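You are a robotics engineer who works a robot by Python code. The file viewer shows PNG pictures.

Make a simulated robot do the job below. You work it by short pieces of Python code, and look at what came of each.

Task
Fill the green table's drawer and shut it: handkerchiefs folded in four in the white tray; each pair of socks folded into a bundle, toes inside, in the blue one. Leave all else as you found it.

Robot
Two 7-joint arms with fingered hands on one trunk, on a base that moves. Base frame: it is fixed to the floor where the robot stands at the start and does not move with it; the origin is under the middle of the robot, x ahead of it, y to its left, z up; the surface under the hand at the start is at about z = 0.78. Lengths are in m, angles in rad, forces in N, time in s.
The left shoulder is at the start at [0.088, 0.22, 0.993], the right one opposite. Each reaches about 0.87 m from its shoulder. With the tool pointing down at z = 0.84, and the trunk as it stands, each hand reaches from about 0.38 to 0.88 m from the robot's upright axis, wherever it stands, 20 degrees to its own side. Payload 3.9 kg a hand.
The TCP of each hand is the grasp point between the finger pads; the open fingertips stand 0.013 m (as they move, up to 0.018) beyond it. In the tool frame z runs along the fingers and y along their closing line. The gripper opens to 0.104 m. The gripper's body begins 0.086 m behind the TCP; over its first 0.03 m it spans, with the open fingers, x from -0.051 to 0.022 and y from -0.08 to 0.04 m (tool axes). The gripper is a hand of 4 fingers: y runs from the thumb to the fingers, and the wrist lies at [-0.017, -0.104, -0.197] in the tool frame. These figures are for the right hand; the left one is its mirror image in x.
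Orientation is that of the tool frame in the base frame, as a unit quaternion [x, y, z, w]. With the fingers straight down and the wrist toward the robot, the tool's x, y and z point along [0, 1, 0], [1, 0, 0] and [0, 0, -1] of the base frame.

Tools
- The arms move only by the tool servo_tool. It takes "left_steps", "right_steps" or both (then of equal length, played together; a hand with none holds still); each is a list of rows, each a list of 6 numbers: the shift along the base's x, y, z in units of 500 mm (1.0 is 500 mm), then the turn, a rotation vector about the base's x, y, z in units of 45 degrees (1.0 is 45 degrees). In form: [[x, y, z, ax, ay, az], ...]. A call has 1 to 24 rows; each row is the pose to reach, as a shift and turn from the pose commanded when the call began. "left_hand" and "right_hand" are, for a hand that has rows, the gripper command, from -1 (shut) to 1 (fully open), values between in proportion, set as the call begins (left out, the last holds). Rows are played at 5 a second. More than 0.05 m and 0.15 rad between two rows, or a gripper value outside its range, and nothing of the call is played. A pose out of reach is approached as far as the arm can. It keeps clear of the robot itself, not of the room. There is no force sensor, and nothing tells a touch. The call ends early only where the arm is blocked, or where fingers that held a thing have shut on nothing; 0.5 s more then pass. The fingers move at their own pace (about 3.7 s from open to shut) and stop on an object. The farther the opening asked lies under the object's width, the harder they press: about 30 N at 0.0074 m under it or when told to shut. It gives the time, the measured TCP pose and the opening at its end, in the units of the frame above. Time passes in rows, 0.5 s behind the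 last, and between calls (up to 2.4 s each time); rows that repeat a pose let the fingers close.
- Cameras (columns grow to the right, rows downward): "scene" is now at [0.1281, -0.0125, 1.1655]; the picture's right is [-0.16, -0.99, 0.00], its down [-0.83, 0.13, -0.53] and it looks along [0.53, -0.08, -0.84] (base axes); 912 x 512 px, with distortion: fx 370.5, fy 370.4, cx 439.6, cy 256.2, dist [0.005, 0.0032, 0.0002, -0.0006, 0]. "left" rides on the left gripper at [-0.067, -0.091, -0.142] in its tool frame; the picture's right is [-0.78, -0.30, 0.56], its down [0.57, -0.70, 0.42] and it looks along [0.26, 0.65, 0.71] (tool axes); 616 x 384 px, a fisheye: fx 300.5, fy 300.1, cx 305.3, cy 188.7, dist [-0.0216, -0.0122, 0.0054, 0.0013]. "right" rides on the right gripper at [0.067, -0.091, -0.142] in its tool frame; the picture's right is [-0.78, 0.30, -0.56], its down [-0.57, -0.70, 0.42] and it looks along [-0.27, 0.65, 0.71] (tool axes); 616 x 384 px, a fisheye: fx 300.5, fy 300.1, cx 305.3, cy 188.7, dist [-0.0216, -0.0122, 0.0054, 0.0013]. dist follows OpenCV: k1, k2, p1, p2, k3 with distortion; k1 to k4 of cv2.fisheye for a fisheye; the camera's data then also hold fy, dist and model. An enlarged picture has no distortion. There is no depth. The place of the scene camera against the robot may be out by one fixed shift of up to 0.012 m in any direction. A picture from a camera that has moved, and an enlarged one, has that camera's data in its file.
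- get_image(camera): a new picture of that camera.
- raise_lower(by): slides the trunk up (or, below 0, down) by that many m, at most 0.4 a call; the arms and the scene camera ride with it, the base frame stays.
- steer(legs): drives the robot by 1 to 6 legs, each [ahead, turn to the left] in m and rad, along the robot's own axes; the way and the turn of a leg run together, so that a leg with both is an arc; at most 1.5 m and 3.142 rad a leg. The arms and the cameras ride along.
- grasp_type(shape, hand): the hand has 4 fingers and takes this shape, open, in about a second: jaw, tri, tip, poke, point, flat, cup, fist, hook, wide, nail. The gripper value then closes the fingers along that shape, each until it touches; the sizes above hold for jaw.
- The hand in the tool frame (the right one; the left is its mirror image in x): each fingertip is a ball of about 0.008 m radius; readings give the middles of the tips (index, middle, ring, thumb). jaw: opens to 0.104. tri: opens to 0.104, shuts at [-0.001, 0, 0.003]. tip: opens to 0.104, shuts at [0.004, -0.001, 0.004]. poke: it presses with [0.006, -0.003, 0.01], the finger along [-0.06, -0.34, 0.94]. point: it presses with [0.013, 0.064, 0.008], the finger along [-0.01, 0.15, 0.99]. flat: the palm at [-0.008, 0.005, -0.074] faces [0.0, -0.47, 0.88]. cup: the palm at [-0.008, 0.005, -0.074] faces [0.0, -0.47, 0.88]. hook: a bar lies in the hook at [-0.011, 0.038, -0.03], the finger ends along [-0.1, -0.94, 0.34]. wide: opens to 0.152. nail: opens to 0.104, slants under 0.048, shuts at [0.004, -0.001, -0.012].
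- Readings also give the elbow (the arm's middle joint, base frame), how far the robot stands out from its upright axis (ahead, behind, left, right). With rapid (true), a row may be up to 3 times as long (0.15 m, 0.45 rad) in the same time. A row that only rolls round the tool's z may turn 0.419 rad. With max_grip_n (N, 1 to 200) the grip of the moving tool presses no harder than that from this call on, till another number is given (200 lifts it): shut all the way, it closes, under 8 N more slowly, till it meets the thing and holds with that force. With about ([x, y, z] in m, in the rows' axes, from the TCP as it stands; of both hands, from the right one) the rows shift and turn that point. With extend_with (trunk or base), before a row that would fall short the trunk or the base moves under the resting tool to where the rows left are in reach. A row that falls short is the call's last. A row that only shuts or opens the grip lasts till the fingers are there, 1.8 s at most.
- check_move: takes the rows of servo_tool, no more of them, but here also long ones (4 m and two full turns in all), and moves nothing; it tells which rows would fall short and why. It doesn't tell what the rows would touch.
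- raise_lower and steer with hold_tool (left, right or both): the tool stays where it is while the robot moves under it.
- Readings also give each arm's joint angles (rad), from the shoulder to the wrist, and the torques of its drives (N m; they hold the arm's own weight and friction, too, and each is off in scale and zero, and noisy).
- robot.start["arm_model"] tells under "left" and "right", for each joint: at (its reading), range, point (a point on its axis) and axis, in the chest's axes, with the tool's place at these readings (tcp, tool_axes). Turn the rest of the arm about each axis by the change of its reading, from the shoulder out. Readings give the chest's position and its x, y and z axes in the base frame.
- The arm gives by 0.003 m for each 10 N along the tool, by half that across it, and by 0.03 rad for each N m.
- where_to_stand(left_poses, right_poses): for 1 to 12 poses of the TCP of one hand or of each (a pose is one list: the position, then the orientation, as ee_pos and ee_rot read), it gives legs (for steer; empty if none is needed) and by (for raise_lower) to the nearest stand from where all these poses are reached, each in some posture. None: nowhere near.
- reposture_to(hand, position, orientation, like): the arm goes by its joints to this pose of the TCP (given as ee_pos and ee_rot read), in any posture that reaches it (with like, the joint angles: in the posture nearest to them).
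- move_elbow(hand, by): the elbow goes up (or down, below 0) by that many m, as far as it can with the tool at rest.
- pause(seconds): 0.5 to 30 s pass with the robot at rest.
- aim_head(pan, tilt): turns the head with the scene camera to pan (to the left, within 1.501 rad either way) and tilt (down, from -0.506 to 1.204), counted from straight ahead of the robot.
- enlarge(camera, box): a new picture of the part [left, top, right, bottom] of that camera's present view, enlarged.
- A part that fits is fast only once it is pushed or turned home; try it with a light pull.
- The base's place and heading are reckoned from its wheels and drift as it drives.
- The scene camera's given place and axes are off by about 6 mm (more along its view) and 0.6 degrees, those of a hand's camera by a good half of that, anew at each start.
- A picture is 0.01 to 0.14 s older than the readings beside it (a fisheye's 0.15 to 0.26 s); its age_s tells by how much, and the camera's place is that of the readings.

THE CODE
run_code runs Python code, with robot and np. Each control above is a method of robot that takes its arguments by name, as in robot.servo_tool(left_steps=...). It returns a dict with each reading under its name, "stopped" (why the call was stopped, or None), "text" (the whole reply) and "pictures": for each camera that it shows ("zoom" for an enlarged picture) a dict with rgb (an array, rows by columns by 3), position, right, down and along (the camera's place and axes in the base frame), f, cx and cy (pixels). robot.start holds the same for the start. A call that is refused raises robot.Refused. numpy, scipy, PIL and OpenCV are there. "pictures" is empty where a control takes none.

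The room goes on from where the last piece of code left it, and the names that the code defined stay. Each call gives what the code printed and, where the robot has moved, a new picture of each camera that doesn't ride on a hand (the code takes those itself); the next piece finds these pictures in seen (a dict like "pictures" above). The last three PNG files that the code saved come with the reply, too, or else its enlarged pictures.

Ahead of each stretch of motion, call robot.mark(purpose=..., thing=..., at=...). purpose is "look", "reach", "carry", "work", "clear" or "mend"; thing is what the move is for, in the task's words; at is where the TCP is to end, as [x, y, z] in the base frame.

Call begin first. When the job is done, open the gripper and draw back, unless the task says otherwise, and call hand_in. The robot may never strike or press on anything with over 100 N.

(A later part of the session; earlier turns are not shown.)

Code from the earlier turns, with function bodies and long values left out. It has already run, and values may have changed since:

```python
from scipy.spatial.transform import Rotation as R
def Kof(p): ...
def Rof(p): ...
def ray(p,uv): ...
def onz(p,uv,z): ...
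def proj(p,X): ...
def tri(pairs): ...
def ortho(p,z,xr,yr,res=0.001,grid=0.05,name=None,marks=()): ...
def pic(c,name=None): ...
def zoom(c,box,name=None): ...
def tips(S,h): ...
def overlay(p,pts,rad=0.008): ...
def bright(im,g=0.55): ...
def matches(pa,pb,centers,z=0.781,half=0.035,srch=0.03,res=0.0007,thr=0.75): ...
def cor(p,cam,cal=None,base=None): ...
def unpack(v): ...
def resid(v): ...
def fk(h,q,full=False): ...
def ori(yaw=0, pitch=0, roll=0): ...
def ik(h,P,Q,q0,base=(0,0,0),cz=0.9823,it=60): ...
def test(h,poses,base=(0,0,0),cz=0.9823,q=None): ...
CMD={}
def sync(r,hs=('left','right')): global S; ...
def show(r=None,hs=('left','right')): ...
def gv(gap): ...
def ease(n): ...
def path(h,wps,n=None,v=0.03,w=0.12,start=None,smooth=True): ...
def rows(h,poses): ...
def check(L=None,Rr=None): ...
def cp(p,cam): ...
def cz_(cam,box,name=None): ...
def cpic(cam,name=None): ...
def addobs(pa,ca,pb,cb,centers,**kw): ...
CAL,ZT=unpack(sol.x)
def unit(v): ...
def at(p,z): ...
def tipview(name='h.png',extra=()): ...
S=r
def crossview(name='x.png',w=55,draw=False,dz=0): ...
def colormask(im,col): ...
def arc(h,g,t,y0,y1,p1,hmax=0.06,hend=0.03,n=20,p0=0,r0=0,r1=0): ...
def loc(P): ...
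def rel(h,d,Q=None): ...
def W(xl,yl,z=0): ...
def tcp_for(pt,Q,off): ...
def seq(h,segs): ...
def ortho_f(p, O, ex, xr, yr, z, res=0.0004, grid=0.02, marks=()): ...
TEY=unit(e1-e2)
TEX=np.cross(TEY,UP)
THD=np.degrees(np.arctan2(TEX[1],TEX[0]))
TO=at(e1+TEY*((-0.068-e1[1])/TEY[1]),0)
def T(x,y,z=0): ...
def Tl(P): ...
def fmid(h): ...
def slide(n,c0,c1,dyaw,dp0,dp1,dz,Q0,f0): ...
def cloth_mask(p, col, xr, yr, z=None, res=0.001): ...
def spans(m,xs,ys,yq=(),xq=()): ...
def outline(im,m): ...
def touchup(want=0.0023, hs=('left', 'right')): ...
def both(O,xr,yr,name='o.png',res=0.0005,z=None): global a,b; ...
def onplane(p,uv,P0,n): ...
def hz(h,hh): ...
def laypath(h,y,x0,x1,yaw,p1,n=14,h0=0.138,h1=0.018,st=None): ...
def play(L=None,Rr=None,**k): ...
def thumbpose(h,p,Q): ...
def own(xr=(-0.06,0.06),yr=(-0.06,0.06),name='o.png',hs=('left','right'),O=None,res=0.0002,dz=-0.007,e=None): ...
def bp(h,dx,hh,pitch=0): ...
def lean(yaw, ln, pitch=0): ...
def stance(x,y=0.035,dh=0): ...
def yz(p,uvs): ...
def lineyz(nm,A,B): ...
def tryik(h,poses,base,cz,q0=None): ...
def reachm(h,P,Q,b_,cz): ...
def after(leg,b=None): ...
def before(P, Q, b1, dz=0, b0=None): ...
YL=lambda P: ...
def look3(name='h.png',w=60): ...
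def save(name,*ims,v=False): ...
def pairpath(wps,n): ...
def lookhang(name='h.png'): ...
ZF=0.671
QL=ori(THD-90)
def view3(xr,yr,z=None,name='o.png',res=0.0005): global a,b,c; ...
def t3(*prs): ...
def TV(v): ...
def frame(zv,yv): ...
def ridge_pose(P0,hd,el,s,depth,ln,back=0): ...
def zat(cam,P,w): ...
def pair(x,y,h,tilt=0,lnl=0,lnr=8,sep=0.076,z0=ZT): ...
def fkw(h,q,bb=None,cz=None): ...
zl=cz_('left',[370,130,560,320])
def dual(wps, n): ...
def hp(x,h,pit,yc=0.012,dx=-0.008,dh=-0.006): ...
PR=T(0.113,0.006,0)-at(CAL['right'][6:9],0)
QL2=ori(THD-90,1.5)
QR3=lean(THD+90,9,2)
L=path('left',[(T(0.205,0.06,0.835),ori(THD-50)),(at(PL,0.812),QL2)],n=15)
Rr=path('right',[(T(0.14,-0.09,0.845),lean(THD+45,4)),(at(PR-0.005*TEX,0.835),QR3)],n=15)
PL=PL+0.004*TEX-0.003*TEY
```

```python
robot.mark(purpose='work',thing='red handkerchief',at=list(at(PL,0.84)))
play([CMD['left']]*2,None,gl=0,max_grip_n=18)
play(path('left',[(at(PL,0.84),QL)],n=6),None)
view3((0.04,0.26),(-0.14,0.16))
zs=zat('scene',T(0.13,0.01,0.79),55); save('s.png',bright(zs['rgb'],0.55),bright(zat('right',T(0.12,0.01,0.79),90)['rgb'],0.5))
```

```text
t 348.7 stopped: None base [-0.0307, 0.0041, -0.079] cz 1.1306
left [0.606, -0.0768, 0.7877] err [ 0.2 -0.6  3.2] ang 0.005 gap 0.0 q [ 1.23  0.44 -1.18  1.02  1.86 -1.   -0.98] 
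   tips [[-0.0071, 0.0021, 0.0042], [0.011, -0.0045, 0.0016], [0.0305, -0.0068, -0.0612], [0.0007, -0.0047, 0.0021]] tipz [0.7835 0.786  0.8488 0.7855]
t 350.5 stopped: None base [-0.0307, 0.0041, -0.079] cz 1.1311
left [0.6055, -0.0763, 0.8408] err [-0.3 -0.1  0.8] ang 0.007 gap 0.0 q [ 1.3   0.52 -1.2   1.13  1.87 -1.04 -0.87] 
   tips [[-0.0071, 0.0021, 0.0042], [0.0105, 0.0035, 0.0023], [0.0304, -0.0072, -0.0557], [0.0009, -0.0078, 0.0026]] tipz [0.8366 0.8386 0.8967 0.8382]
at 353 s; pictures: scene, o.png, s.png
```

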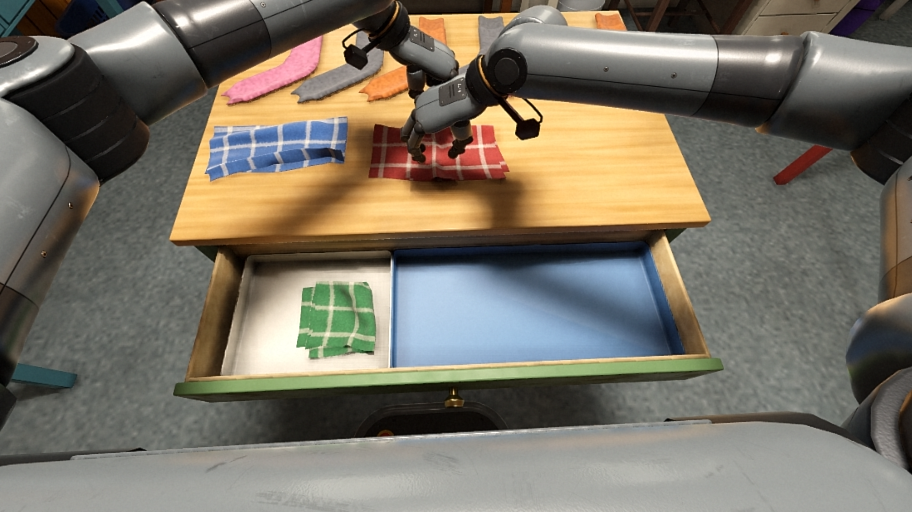

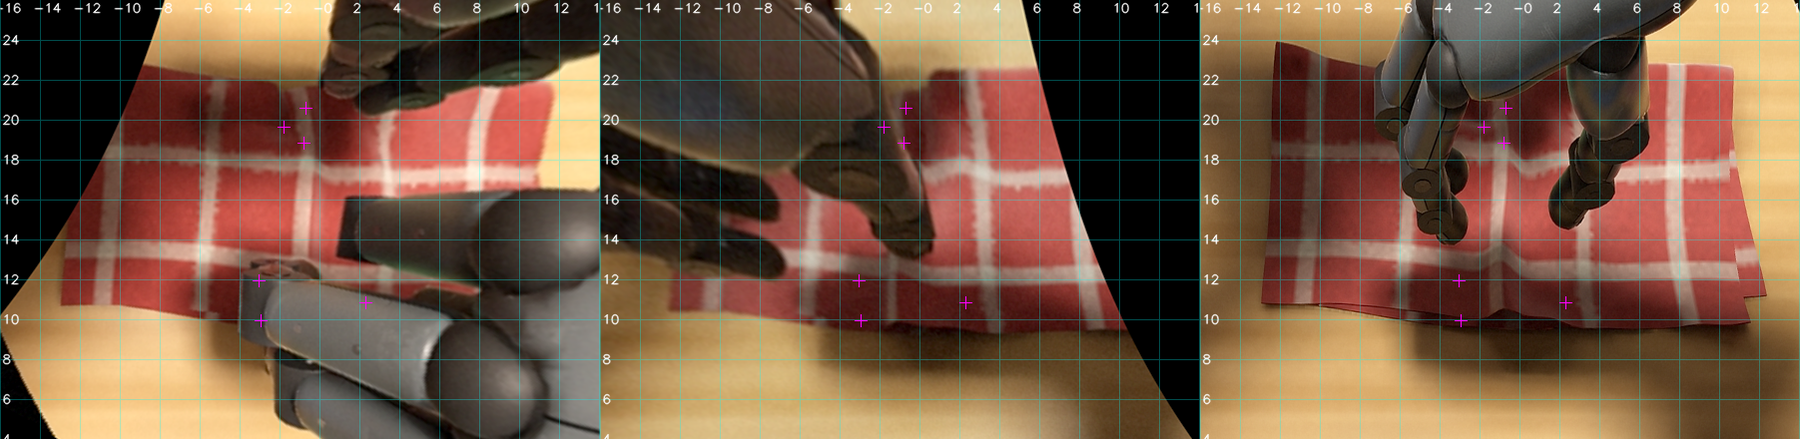

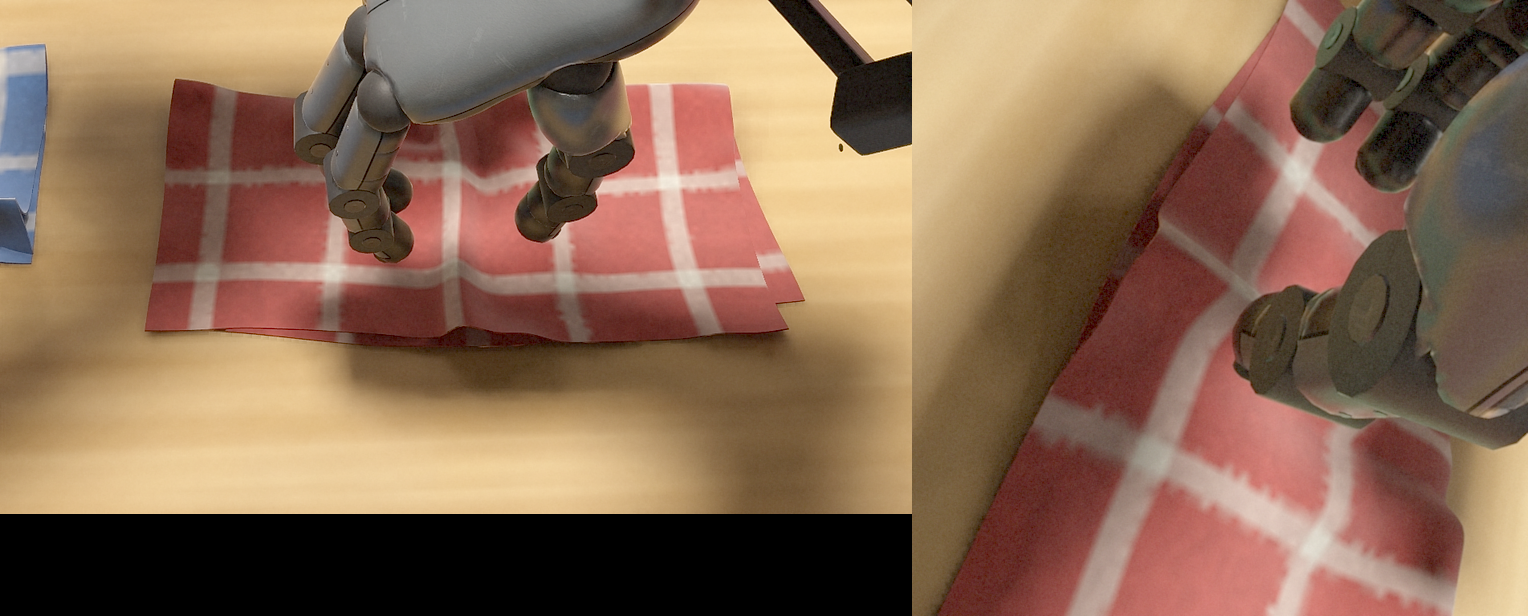

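```python
robot.mark(purpose='mend',thing='red handkerchief',at=list(T(0.205,0.006,0.787)))
PL=T(0.205,0.0065,0)-at(CAL['left'][6:9],0)
play(path('left',[(at(PL,0.815),QL2)],n=7),None,gl=0.037,quiet=True)
play(path('left',[(at(PL,0.7835),QL2)],n=4),None)
play([CMD['left']]*2,None,gl=0,max_grip_n=18)
look3(w=80)
```

```text
t 356.1 stopped: None base [-0.0307, 0.0041, -0.079] cz 1.1312
left [0.614, -0.0812, 0.7888] err [-0.5 -0.3  5.3] ang 0.005 gap 0.0364 q [ 1.24  0.38 -1.16  0.91  1.86 -1.03 -1.02] 
   tips [[-0.0088, 0.026, 0.0047], [0.0113, 0.0272, 0.0036], [0.03, -0.0064, -0.0537], [0.0003, -0.0273, 0.0034]] tipz [0.7847 0.7858 0.8424 0.7848]
t 358.9 stopped: None base [-0.0307, 0.0041, -0.079] cz 1.1311
left [0.6136, -0.083, 0.7883] err [-0.9 -2.1  4.8] ang 0.002 gap 0.0 q [ 1.24  0.38 -1.16  0.92  1.86 -1.03 -1.02] 
   tips [[-0.0065, 0.0031, 0.0039], [0.0115, 0.0011, 0.0039], [0.03, -0.0069, -0.0611], [0.0015, -0.0118, 0.0024]] tipz [0.7845 0.7844 0.8492 0.7856]
at 359 s; pictures: scene, h.png
```

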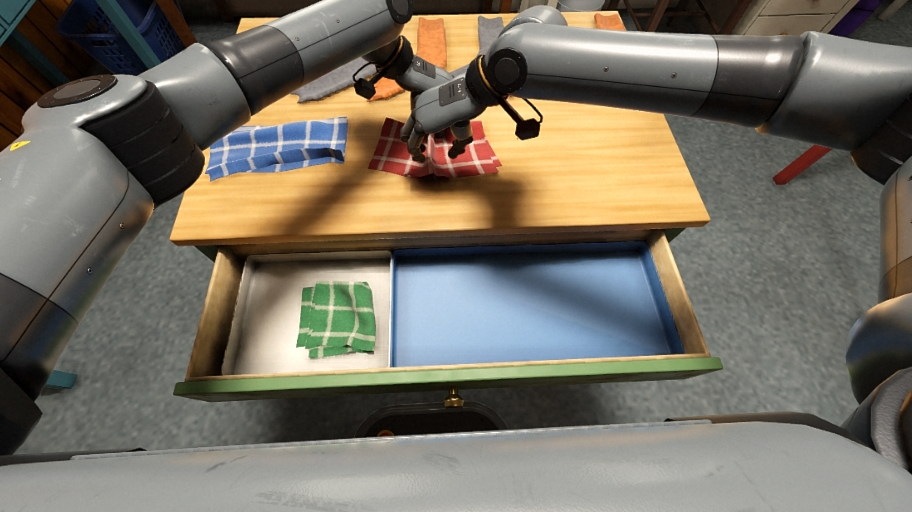

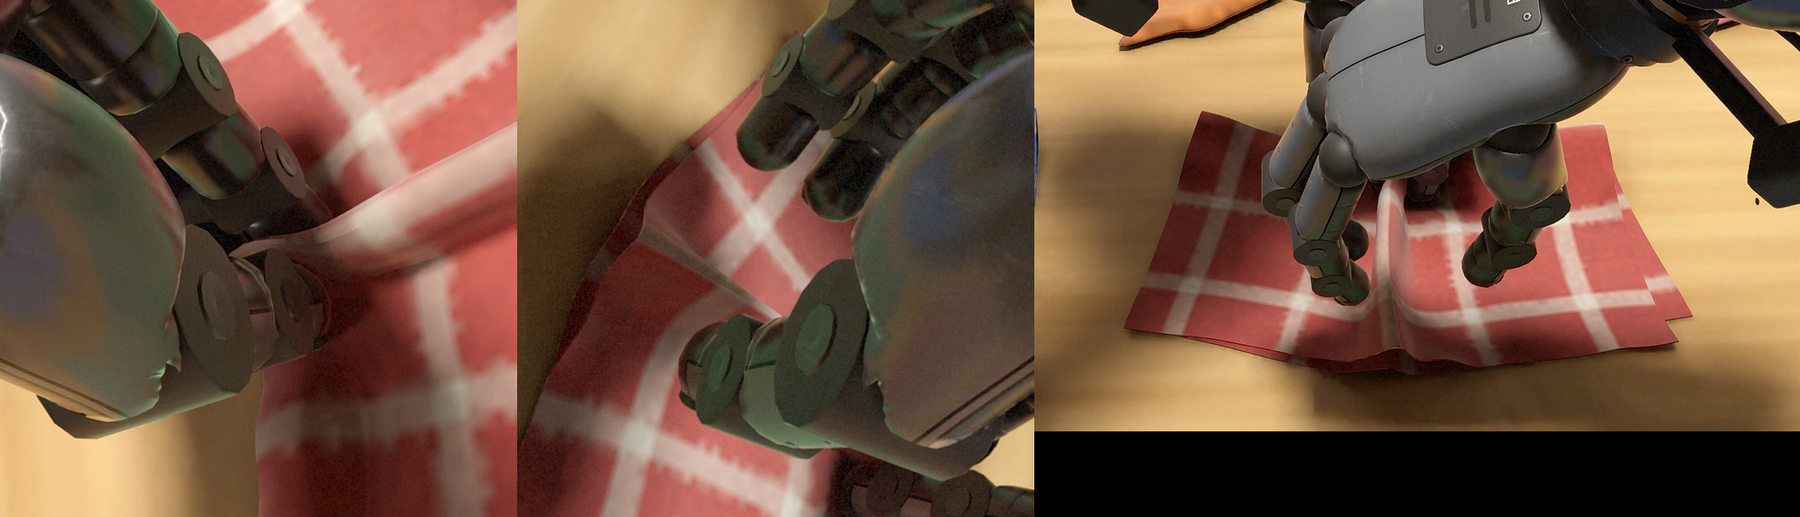

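```python
play(path('left',[(at(PL,0.845),QL)],n=6),None)
view3((0.04,0.26),(-0.14,0.16))
zs=zat('scene',T(0.13,0.01,0.79),45); zr=zat('right',T(0.12,0.01,0.79),90); save('s.png',bright(zs['rgb'],0.45),bright(zr['rgb'],0.45))
```

```text
t 360.5 stopped: None base [-0.0307, 0.0041, -0.079] cz 1.1313
left [0.6148, -0.0809, 0.8454] err [ 0.3 -0.   0.4] ang 0.005 gap 0.0 q [ 1.32  0.46 -1.18  1.04  1.88 -1.08 -0.9 ] 
   tips [[-0.0066, 0.0018, 0.0043], [0.0115, 0.0011, 0.0039], [0.0304, -0.005, -0.0659], [0.0015, -0.0118, 0.0024]] tipz [0.8411 0.8415 0.9112 0.843 ]
at 361 s; pictures: scene, o.png, s.png
```

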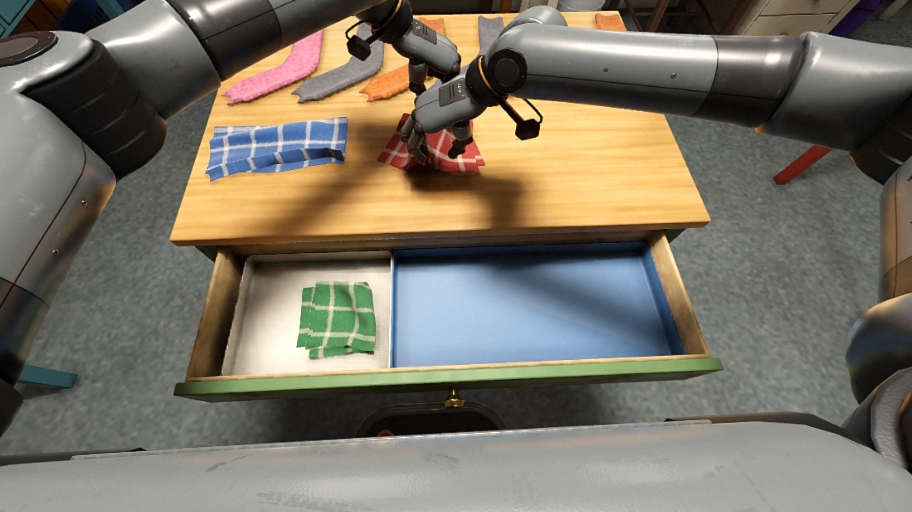

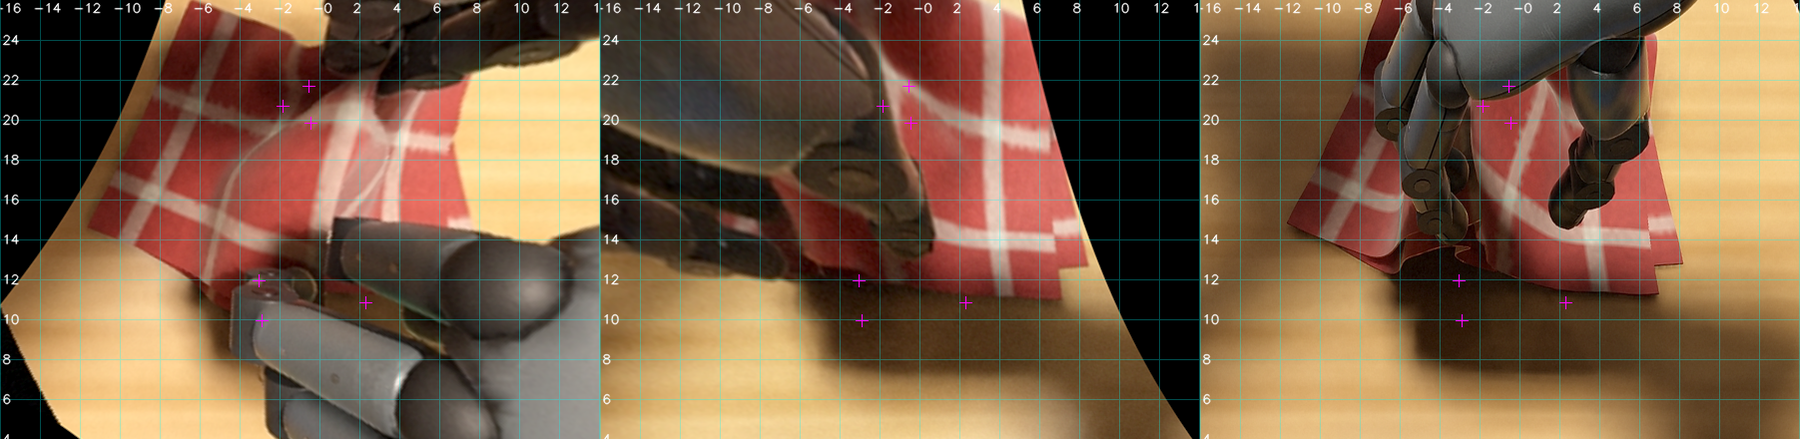

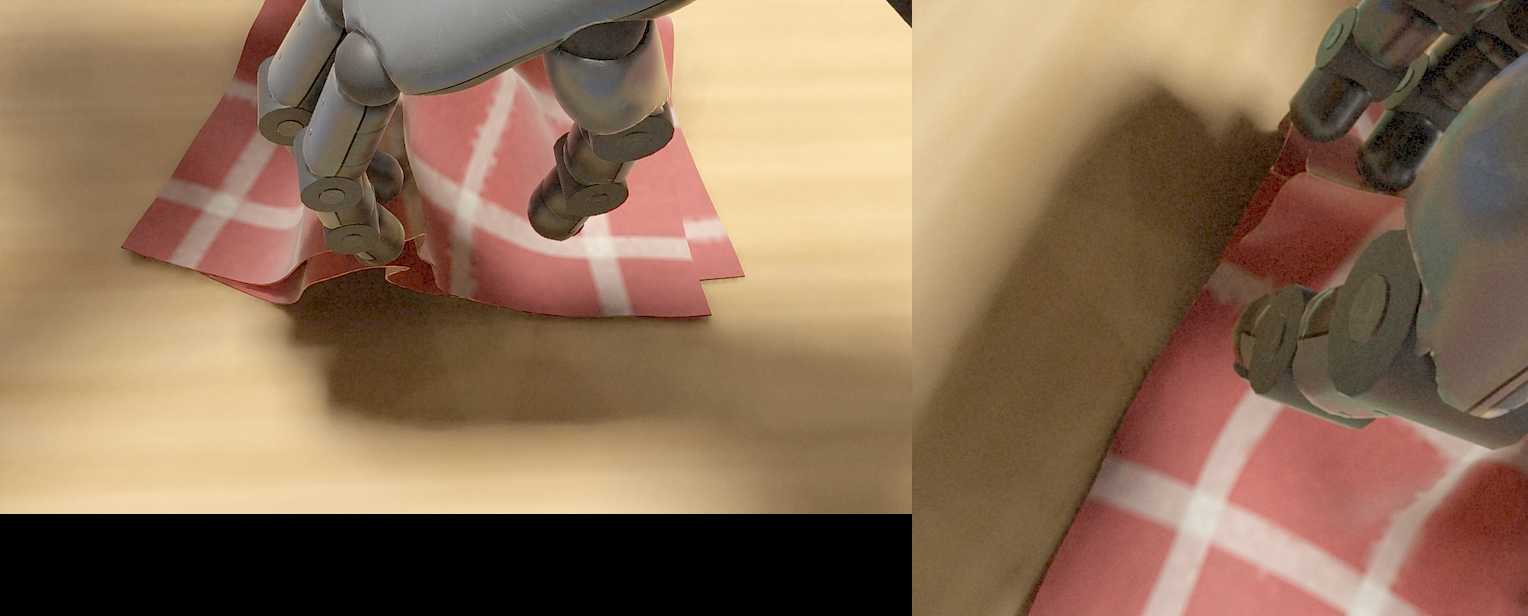

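```python
PR2=T(0.137,0.0315,0)-at(CAL['right'][6:9],0)-0.001*TEY
QR4=lean(THD+74,14,4)
Rr=path('right',[(at(PR2-0.006*TEX,0.828),QR4),(at(PR2,0.792),QR4)],n=7)
check(None,Rr); play(None,Rr)
zs=zat('scene',T(0.13,0.02,0.79),45); zr=zat('right',T(0.13,0.03,0.79),80); save('s.png',bright(zs['rgb'],0.45),bright(zr['rgb'],0.45))
```

```text
every row is in reach
right fingertips at the last pose, as now bent (base frame): [[0.55, -0.02, 0.79], [0.568, -0.026, 0.795], [0.56, -0.066, 0.851], [0.541, -0.072, 0.786]]
t 362.9 stopped: None base [-0.0307, 0.0041, -0.079] cz 1.1304
right [0.5487, -0.0477, 0.7961] err [-0.5 -0.9  4.1] ang 0.004 gap 0.0358 q [ 1.11  0.92 -1.44  1.83  1.08 -0.45 -0.06] 
   tips [[0.009, 0.0247, 0.0035], [-0.0109, 0.0259, 0.0042], [-0.0298, -0.0064, -0.0537], [-0.0014, -0.0262, 0.0033]] tipz [0.7939 0.798  0.8539 0.7898]
at 363 s; pictures: scene, s.png
```

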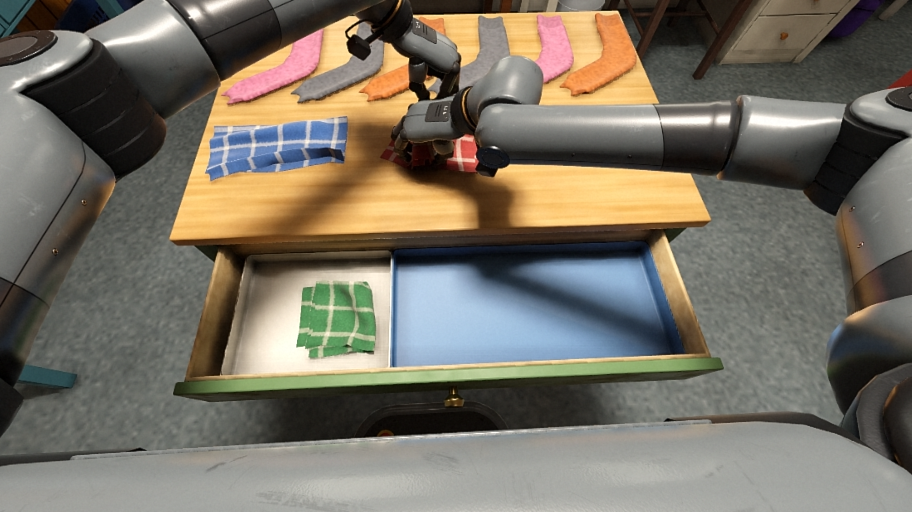

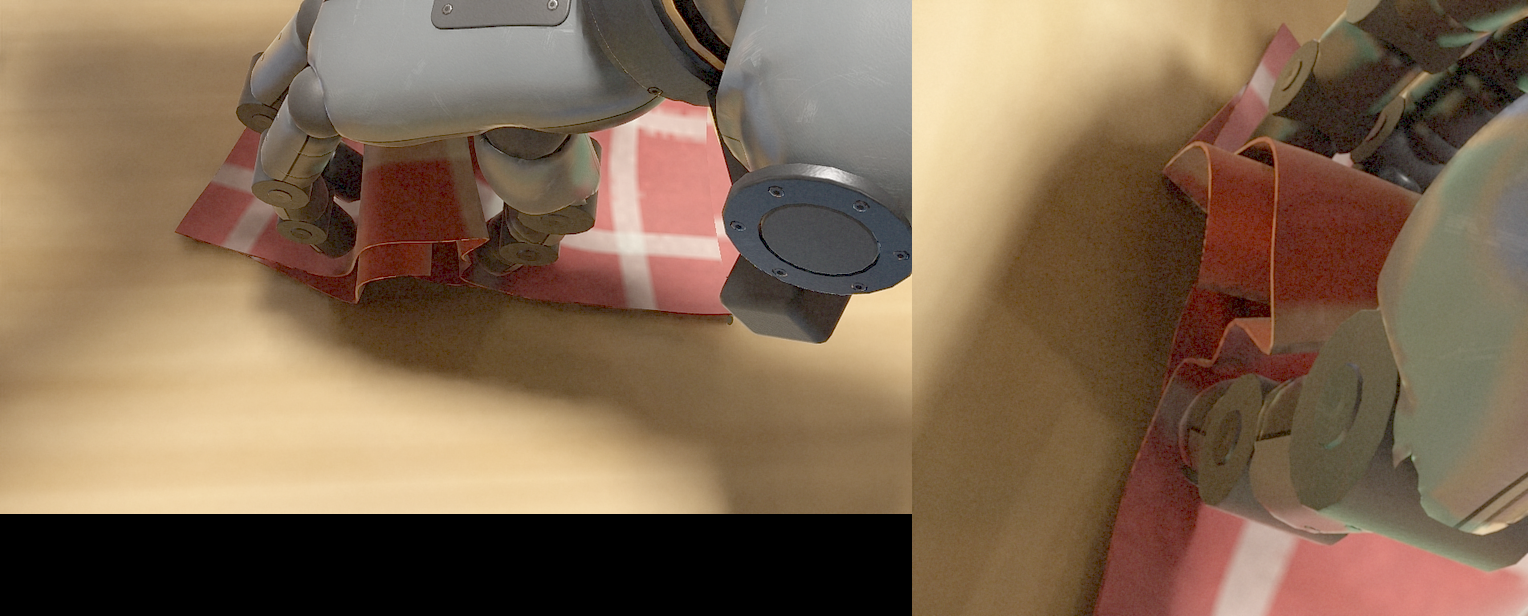

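```python
play(None,[CMD['right']]*2,gr=0,max_grip_n=18)
robot.mark(purpose='carry',thing='red handkerchief',at=list(T(-0.07,0.30,0.70)))
def pair(x,y,h,tilt=0,lnl=0,lnr=8,sep=0.076,z0=ZT,dh=0.0,dy=0.0):
    Rt=R.from_rotvec(np.radians(tilt)*TEX)
    return ((T(x,y,z0+h+0.0005)-at(CAL['left'][6:9],0)-0.002*TEX,Rt*lean(THD-90,lnl)),(T(x-sep,y+dy,z0+h+dh+0.0055)-at(CAL['right'][6:9],0)-0.002*TEX-0.002*TEY,Rt*lean(THD+90,lnr)))
L,Rr=dual([pair(0.205,0.013,0.08,lnr=11,dh=-0.025,dy=0.006,sep=0.073),pair(0.19,0.017,0.125,dh=-0.014),pair(0.14,0.03,0.15,dh=-0.014)],14)
check(L,Rr); play(L,Rr)
def hang3():
    global zl,zr,zs
    ctr=(np.array(S['left_ee_pos'])+S['right_ee_pos'])/2-[0,0,0.045]
    zl=zat('left',ctr,115); zr=zat('right',ctr,115); zs=zat('scene',ctr,70)
    save('h.png',bright(zl['rgb'],0.5),bright(zr['rgb'],0.45),bright(zs['rgb'][:,180:730],0.45))
hang3()
```

```text
t 365.6 stopped: None base [-0.0307, 0.0041, -0.079] cz 1.1303
right [0.5494, -0.0476, 0.7954] err [ 0.2 -0.8  3.4] ang 0.002 gap 0.0 q [ 1.1   0.92 -1.44  1.83  1.08 -0.45 -0.06] 
   tips [[0.007, 0.0041, 0.0049], [-0.0108, 0.0049, 0.0061], [-0.0296, -0.0069, -0.0607], [-0.001, -0.0116, 0.0042]] tipz [0.7896 0.7927 0.8598 0.79  ]
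every row is in reach
left fingertips at the last pose, as now bent (base frame): [[0.542, -0.054, 0.925], [0.56, -0.054, 0.925], [0.579, -0.049, 0.994], [0.551, -0.04, 0.925]]
right fingertips at the last pose, as now bent (base frame): [[0.468, -0.039, 0.914], [0.486, -0.039, 0.915], [0.495, -0.052, 0.984], [0.474, -0.054, 0.916]]
t 369.6 stopped: None base [-0.0307, 0.0041, -0.079] cz 1.1311
left [0.5494, -0.0523, 0.928] err [-0.1 -0.1 -0.1] ang 0.005 gap 0.0 q [ 1.34  0.8  -1.16  1.58  1.88 -1.06 -0.62] 
   tips [[-0.0066, 0.0018, 0.0043], [0.0115, 0.0011, 0.0039], [0.0304, -0.005, -0.0659], [0.0015, -0.0118, 0.0024]] tipz [0.9237 0.9241 0.9938 0.9256]
right [0.473, -0.0433, 0.9199] err [-1.2  0.1  0.8] ang 0.013 gap 0.0 q [ 1.41  1.1  -1.37  2.09  1.72 -0.77 -0.39] 
   tips [[0.007, 0.0041, 0.0049], [-0.0112, 0.0036, 0.0047], [-0.0301, -0.0056, -0.0645], [-0.0012, -0.0124, 0.0037]] tipz [0.9141 0.9167 0.9878 0.9164]
at 370 s; pictures: scene, h.png
```

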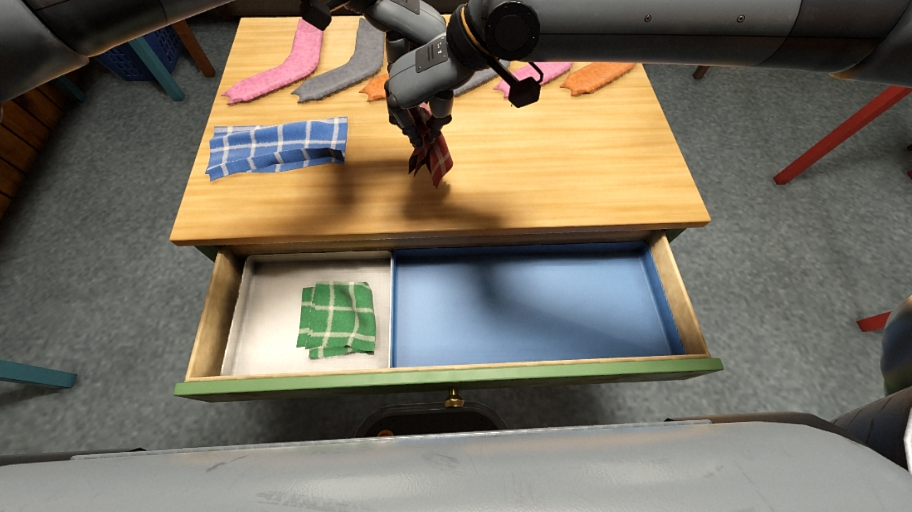

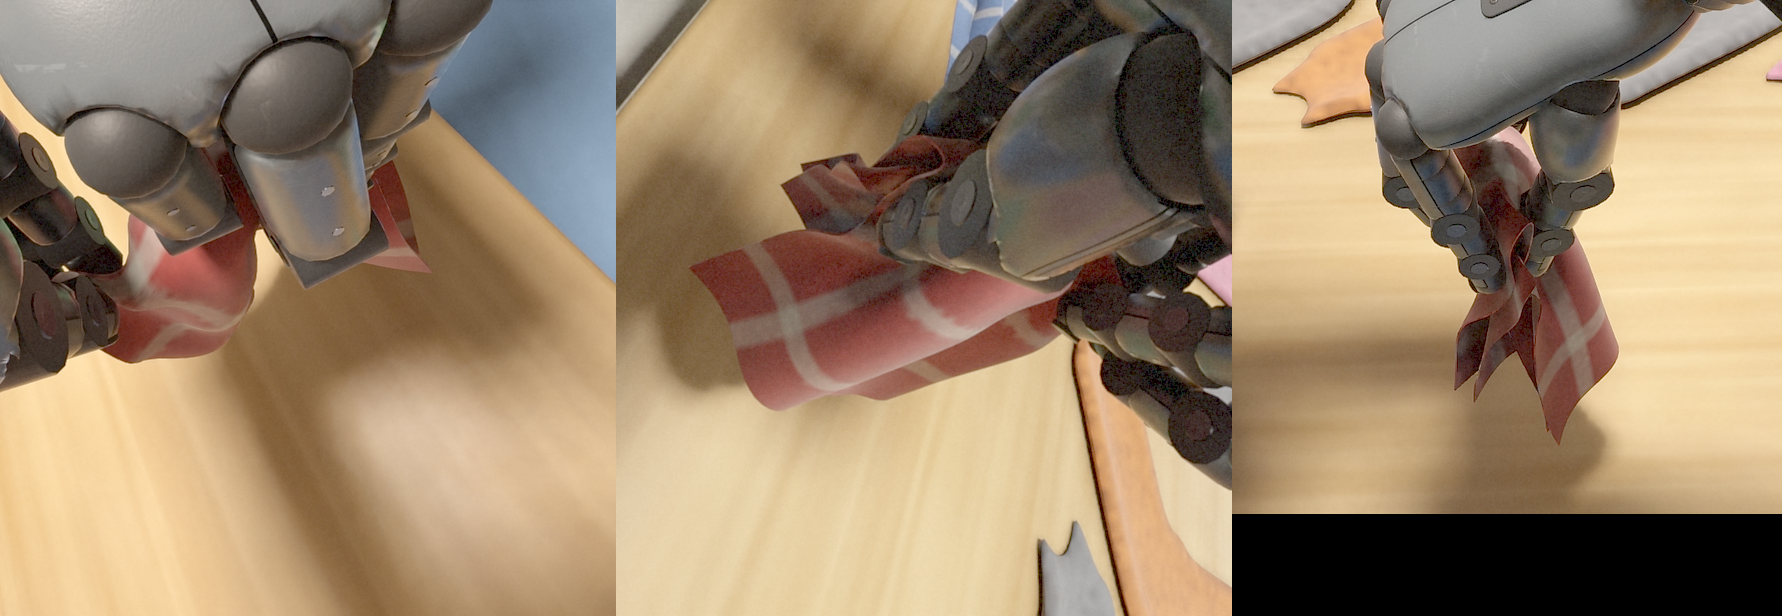

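```python
def sc(u,v): return (u-1232+180,v)
print('R outer',t3((zr,(691-616,268)),(zs,sc(1560,444))))
print('L a',t3((zr,(781-616,184)),(zs,sc(1475,400))),t3((zr,(781-616,184)),(zs,sc(1455,390))))
print('L b',t3((zr,(803-616,165)),(zs,sc(1455,390))),t3((zr,(803-616,165)),(zs,sc(1475,400))))
print('L cam',t3((zl,(432,273)),(zs,sc(1455,390))),t3((zl,(432,273)),(zs,sc(1475,400))))
print(Tl(S['right_ee_pos']),S['right_ee_pos'][2],Tl(S['left_ee_pos']),S['left_ee_pos'][2])
```

```text
R outer (array([0.0433, 0.0085, 0.8239]), ([0.001978718791449132, 0.001978718791449071],))
L a (array([0.0511, 0.0444, 0.8452]), ([0.0021804159769825116, 0.002180415976982534],)) (array([0.0558, 0.0502, 0.8413]), ([0.006436262372671128, 0.006436262372671188],))
L b (array([0.0531, 0.0529, 0.8503]), ([0.0016438939157606026, 0.0016438939157605128],)) (array([0.048 , 0.0466, 0.8552]), ([0.002392440518765319, 0.002392440518765127],))
L cam (array([0.0518, 0.0541, 0.8538]), ([0.0005151951709465574, 0.000515195170946523],)) (array([0.0518, 0.0488, 0.845 ]), ([0.0033576241908677964, 0.0033576241908678424],))
[0.0612 0.0296] 0.9199 [0.1381 0.0267] 0.928
at 370 s; pictures: none, as the robot has not moved
```

```python
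kw=dict(sep=0.085,dh=-0.018,lnl=2,lnr=5)
L,Rr=dual([pair(0.03,0.12,0.15,**kw),pair(-0.06,0.24,0.12,**kw),pair(-0.068,0.325,0.16,z0=ZF,**kw)],18)
check(L,Rr); play(L,Rr); hang3()
```

```text
every row is in reach
left fingertips at the last pose, as now bent (base frame): [[0.358, 0.257, 0.828], [0.376, 0.256, 0.828], [0.393, 0.261, 0.898], [0.367, 0.27, 0.829]]
right fingertips at the last pose, as now bent (base frame): [[0.274, 0.272, 0.814], [0.292, 0.271, 0.815], [0.305, 0.261, 0.886], [0.281, 0.256, 0.815]]
t 374.0 stopped: None base [-0.0307, 0.0041, -0.079] cz 1.1323
left [0.3645, 0.2584, 0.8317] err [-0.9  0.1  0.2] ang 0.003 gap 0.0 q [ 0.82  1.88 -1.17  2.28  2.29 -0.8  -1.36] 
   tips [[-0.0066, 0.0018, 0.0043], [0.0115, 0.0011, 0.0039], [0.0304, -0.005, -0.0659], [0.0015, -0.0118, 0.0024]] tipz [0.8272 0.8282 0.8986 0.8293]
right [0.2807, 0.2688, 0.8194] err [-0.4  1.   0.9] ang 0.003 gap 0.0 q [ 1.4   0.12 -1.61  1.83  0.81 -0.82  0.66] 
   tips [[0.0064, 0.0044, 0.0041], [-0.0113, 0.0038, 0.0065], [-0.0301, -0.0056, -0.0645], [-0.0012, -0.0124, 0.0037]] tipz [0.8148 0.8139 0.8862 0.8158]
at 375 s; pictures: scene, h.png
```

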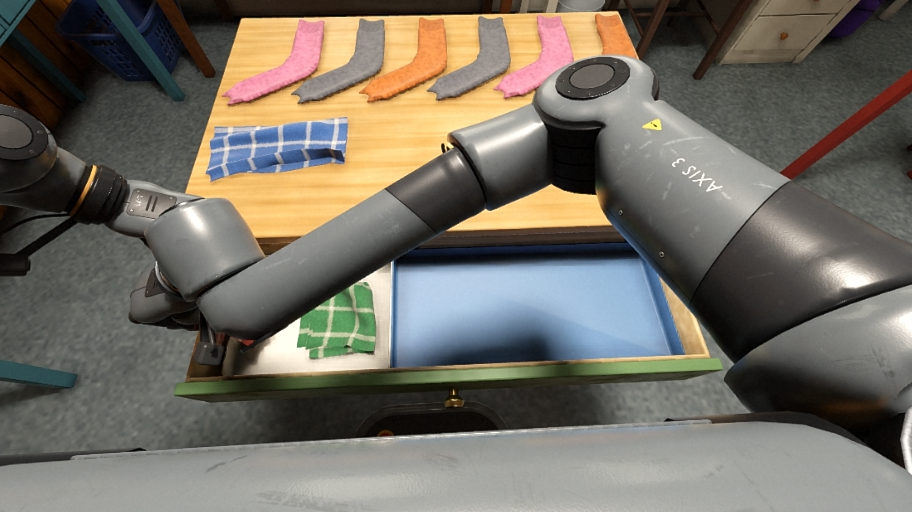

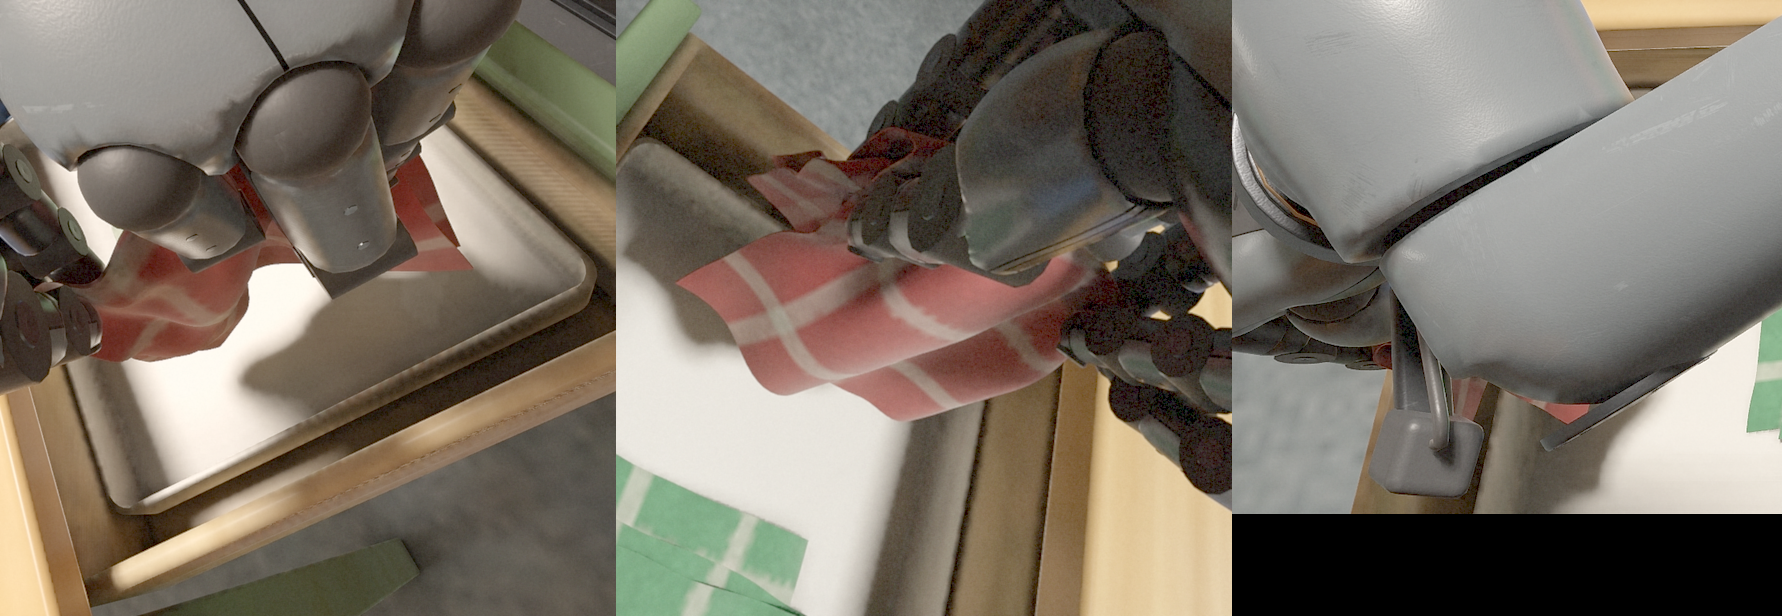

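```python
k2=dict(sep=0.087,lnl=2,lnr=5,z0=ZF)
L,Rr=dual([pair(-0.068,0.332,0.118,dh=-0.016,**k2),pair(-0.068,0.282,0.092,tilt=7,dh=-0.013,dy=0.003,**k2),pair(-0.068,0.23,0.058,tilt=15,dh=-0.007,dy=0.008,**k2),pair(-0.068,0.197,0.03,tilt=23,dh=-0.002,dy=0.012,**k2)],16)
check(L,Rr); play(L,Rr); lookhang()
```

```text
every row is in reach
left fingertips at the last pose, as now bent (base frame): [[0.348, 0.131, 0.697], [0.366, 0.13, 0.698], [0.381, 0.107, 0.765], [0.357, 0.143, 0.704]]
right fingertips at the last pose, as now bent (base frame): [[0.263, 0.158, 0.702], [0.281, 0.157, 0.702], [0.291, 0.12, 0.765], [0.27, 0.143, 0.697]]
t 378.3 stopped: None base [-0.0307, 0.0041, -0.079] cz 1.1315
left [0.3548, 0.1302, 0.7025] err [-0.5 -0.5  1. ] ang 0.007 gap 0.0 q [ 0.8   1.19 -1.45  2.26  0.99 -0.96 -0.25] 
   tips [[-0.0066, 0.0018, 0.0043], [0.0115, 0.0011, 0.0039], [0.0304, -0.005, -0.0659], [0.0015, -0.0118, 0.0024]] tipz [0.6976 0.6988 0.7661 0.7049]
right [0.2694, 0.1529, 0.7055] err [-0.6  0.6  1. ] ang 0.007 gap 0.0 q [ 0.7   0.58 -1.68  1.9  -0.06 -0.27  0.69] 
   tips [[0.0064, 0.0044, 0.0041], [-0.0113, 0.0038, 0.0065], [-0.0301, -0.0056, -0.0645], [-0.0012, -0.0124, 0.0037]] tipz [0.703  0.7018 0.7647 0.6974]
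at 378 s; pictures: scene, h.png
```

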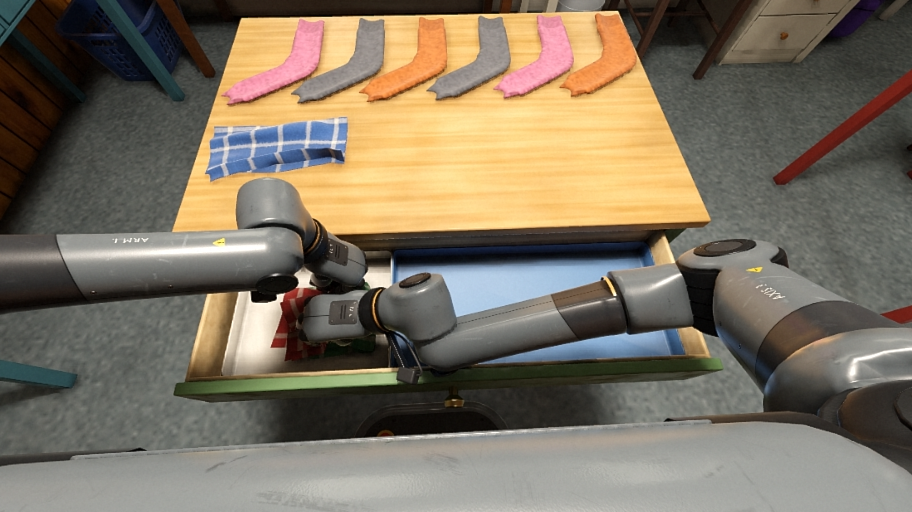

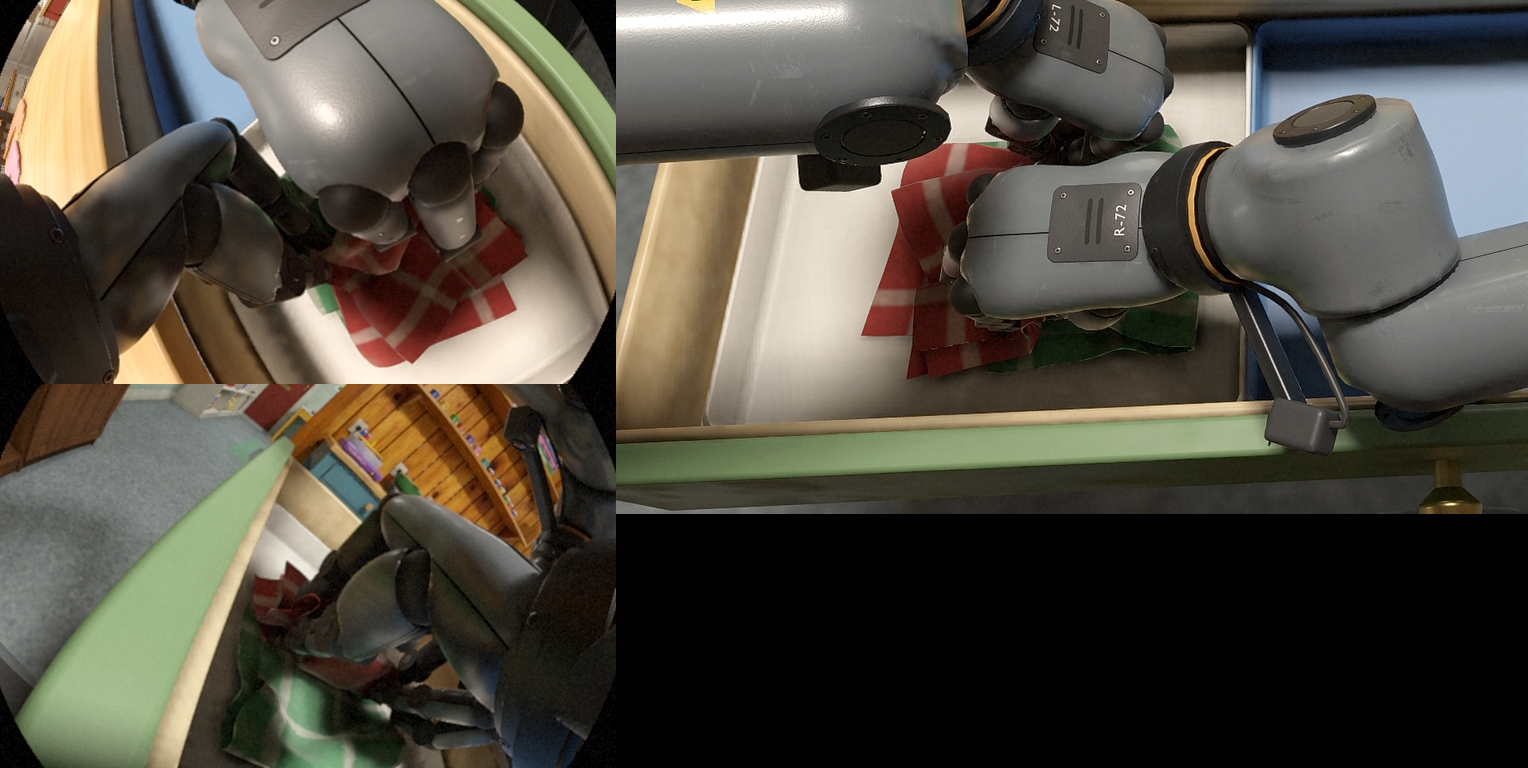

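```python
zl=cz_('left',[310,170,540,384]); zs=cz_('scene',[255,270,385,370])
save('h.png',bright(zl['rgb'],0.5),bright(zs['rgb'],0.5))
save('o.png',*[ortho_f(q,TO,TEX,(-0.22,0.0),(-0.36,-0.10),ZF+0.006,res=0.0004,grid=0.02) for q in (cpic('left'),zs)])
```

```text
at 378 s; pictures: h.png, o.png
```

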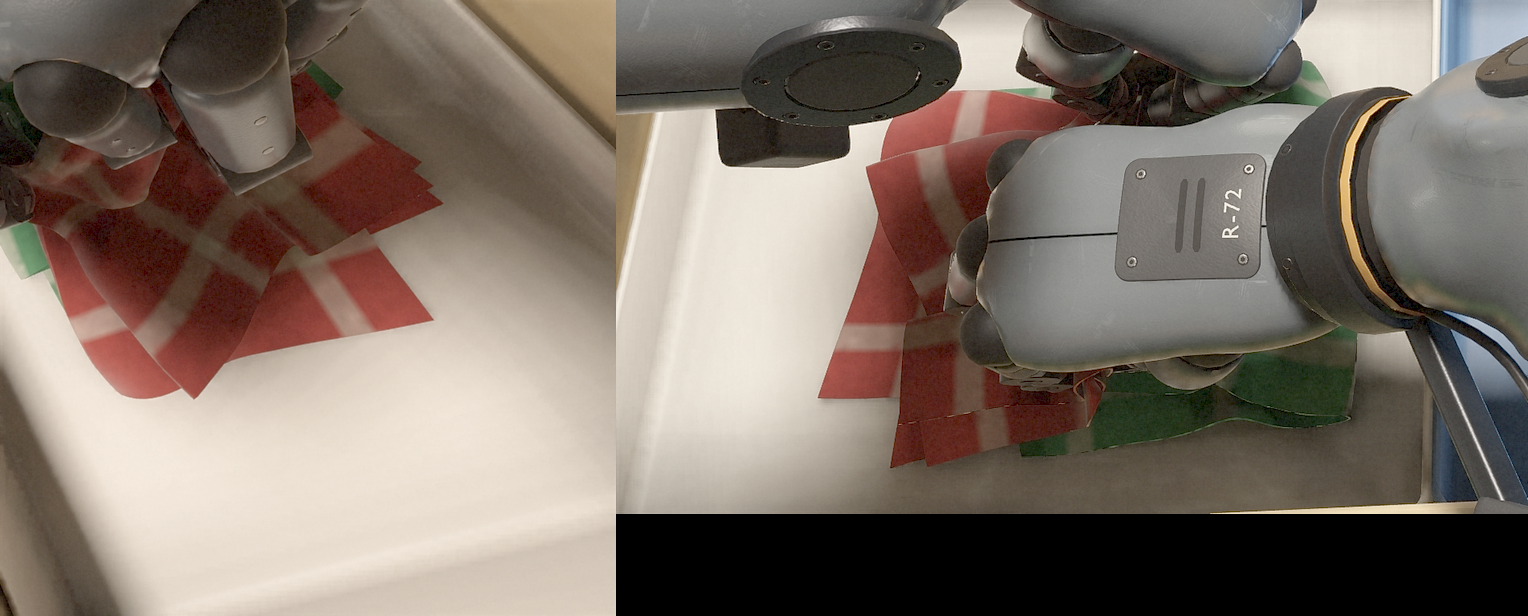

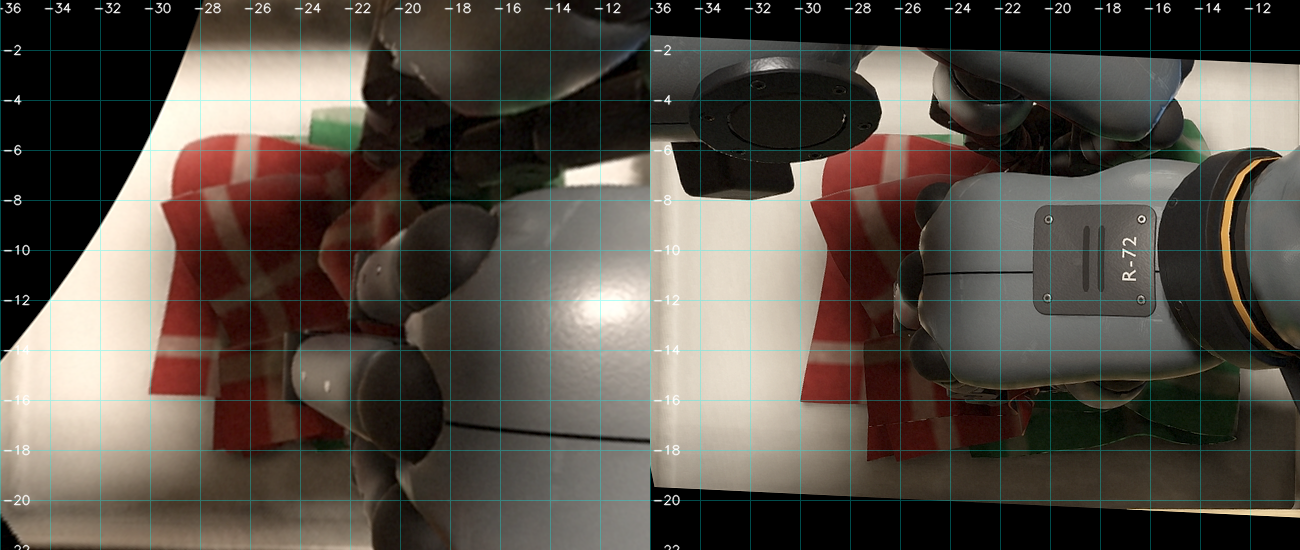

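```python
robot.mark(purpose='mend',thing='red handkerchief',at=list(T(-0.068,0.29,0.81)))
L,Rr=dual([pair(-0.067,0.225,0.08,tilt=12,dh=-0.01,dy=0.006,sep=0.089,lnl=2,lnr=3,z0=ZF),pair(-0.064,0.29,0.145,dh=-0.022,sep=0.094,lnl=2,lnr=-4,z0=ZF)],12)
check(L,Rr); play(L,Rr); hang3()
```

```text
every row is in reach
left fingertips at the last pose, as now bent (base frame): [[0.359, 0.222, 0.813], [0.377, 0.221, 0.813], [0.394, 0.226, 0.883], [0.368, 0.235, 0.814]]
right fingertips at the last pose, as now bent (base frame): [[0.266, 0.238, 0.797], [0.284, 0.236, 0.793], [0.307, 0.226, 0.863], [0.273, 0.221, 0.796]]
t 381.3 stopped: None base [-0.0307, 0.0041, -0.079] cz 1.1312
left [0.3658, 0.2227, 0.8175] err [-0.9 -0.4  1. ] ang 0.006 gap 0.0 q [ 0.82  1.79 -1.19  2.33  2.15 -0.73 -1.21] 
   tips [[-0.0066, 0.0018, 0.0043], [0.0115, 0.0011, 0.0039], [0.0304, -0.005, -0.0659], [0.0015, -0.0118, 0.0024]] tipz [0.813  0.814  0.8843 0.8151]
right [0.2727, 0.2337, 0.8001] err [-0.7  0.4  0.6] ang 0.009 gap 0.0 q [ 1.5   0.24 -1.73  1.9   0.95 -0.59  0.72] 
   tips [[0.0074, 0.0026, 0.0036], [-0.0113, 0.0038, 0.0065], [-0.0301, -0.0056, -0.0645], [-0.0008, -0.0122, 0.0049]] tipz [0.7971 0.7927 0.8621 0.7952]
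at 382 s; pictures: scene, h.png
```

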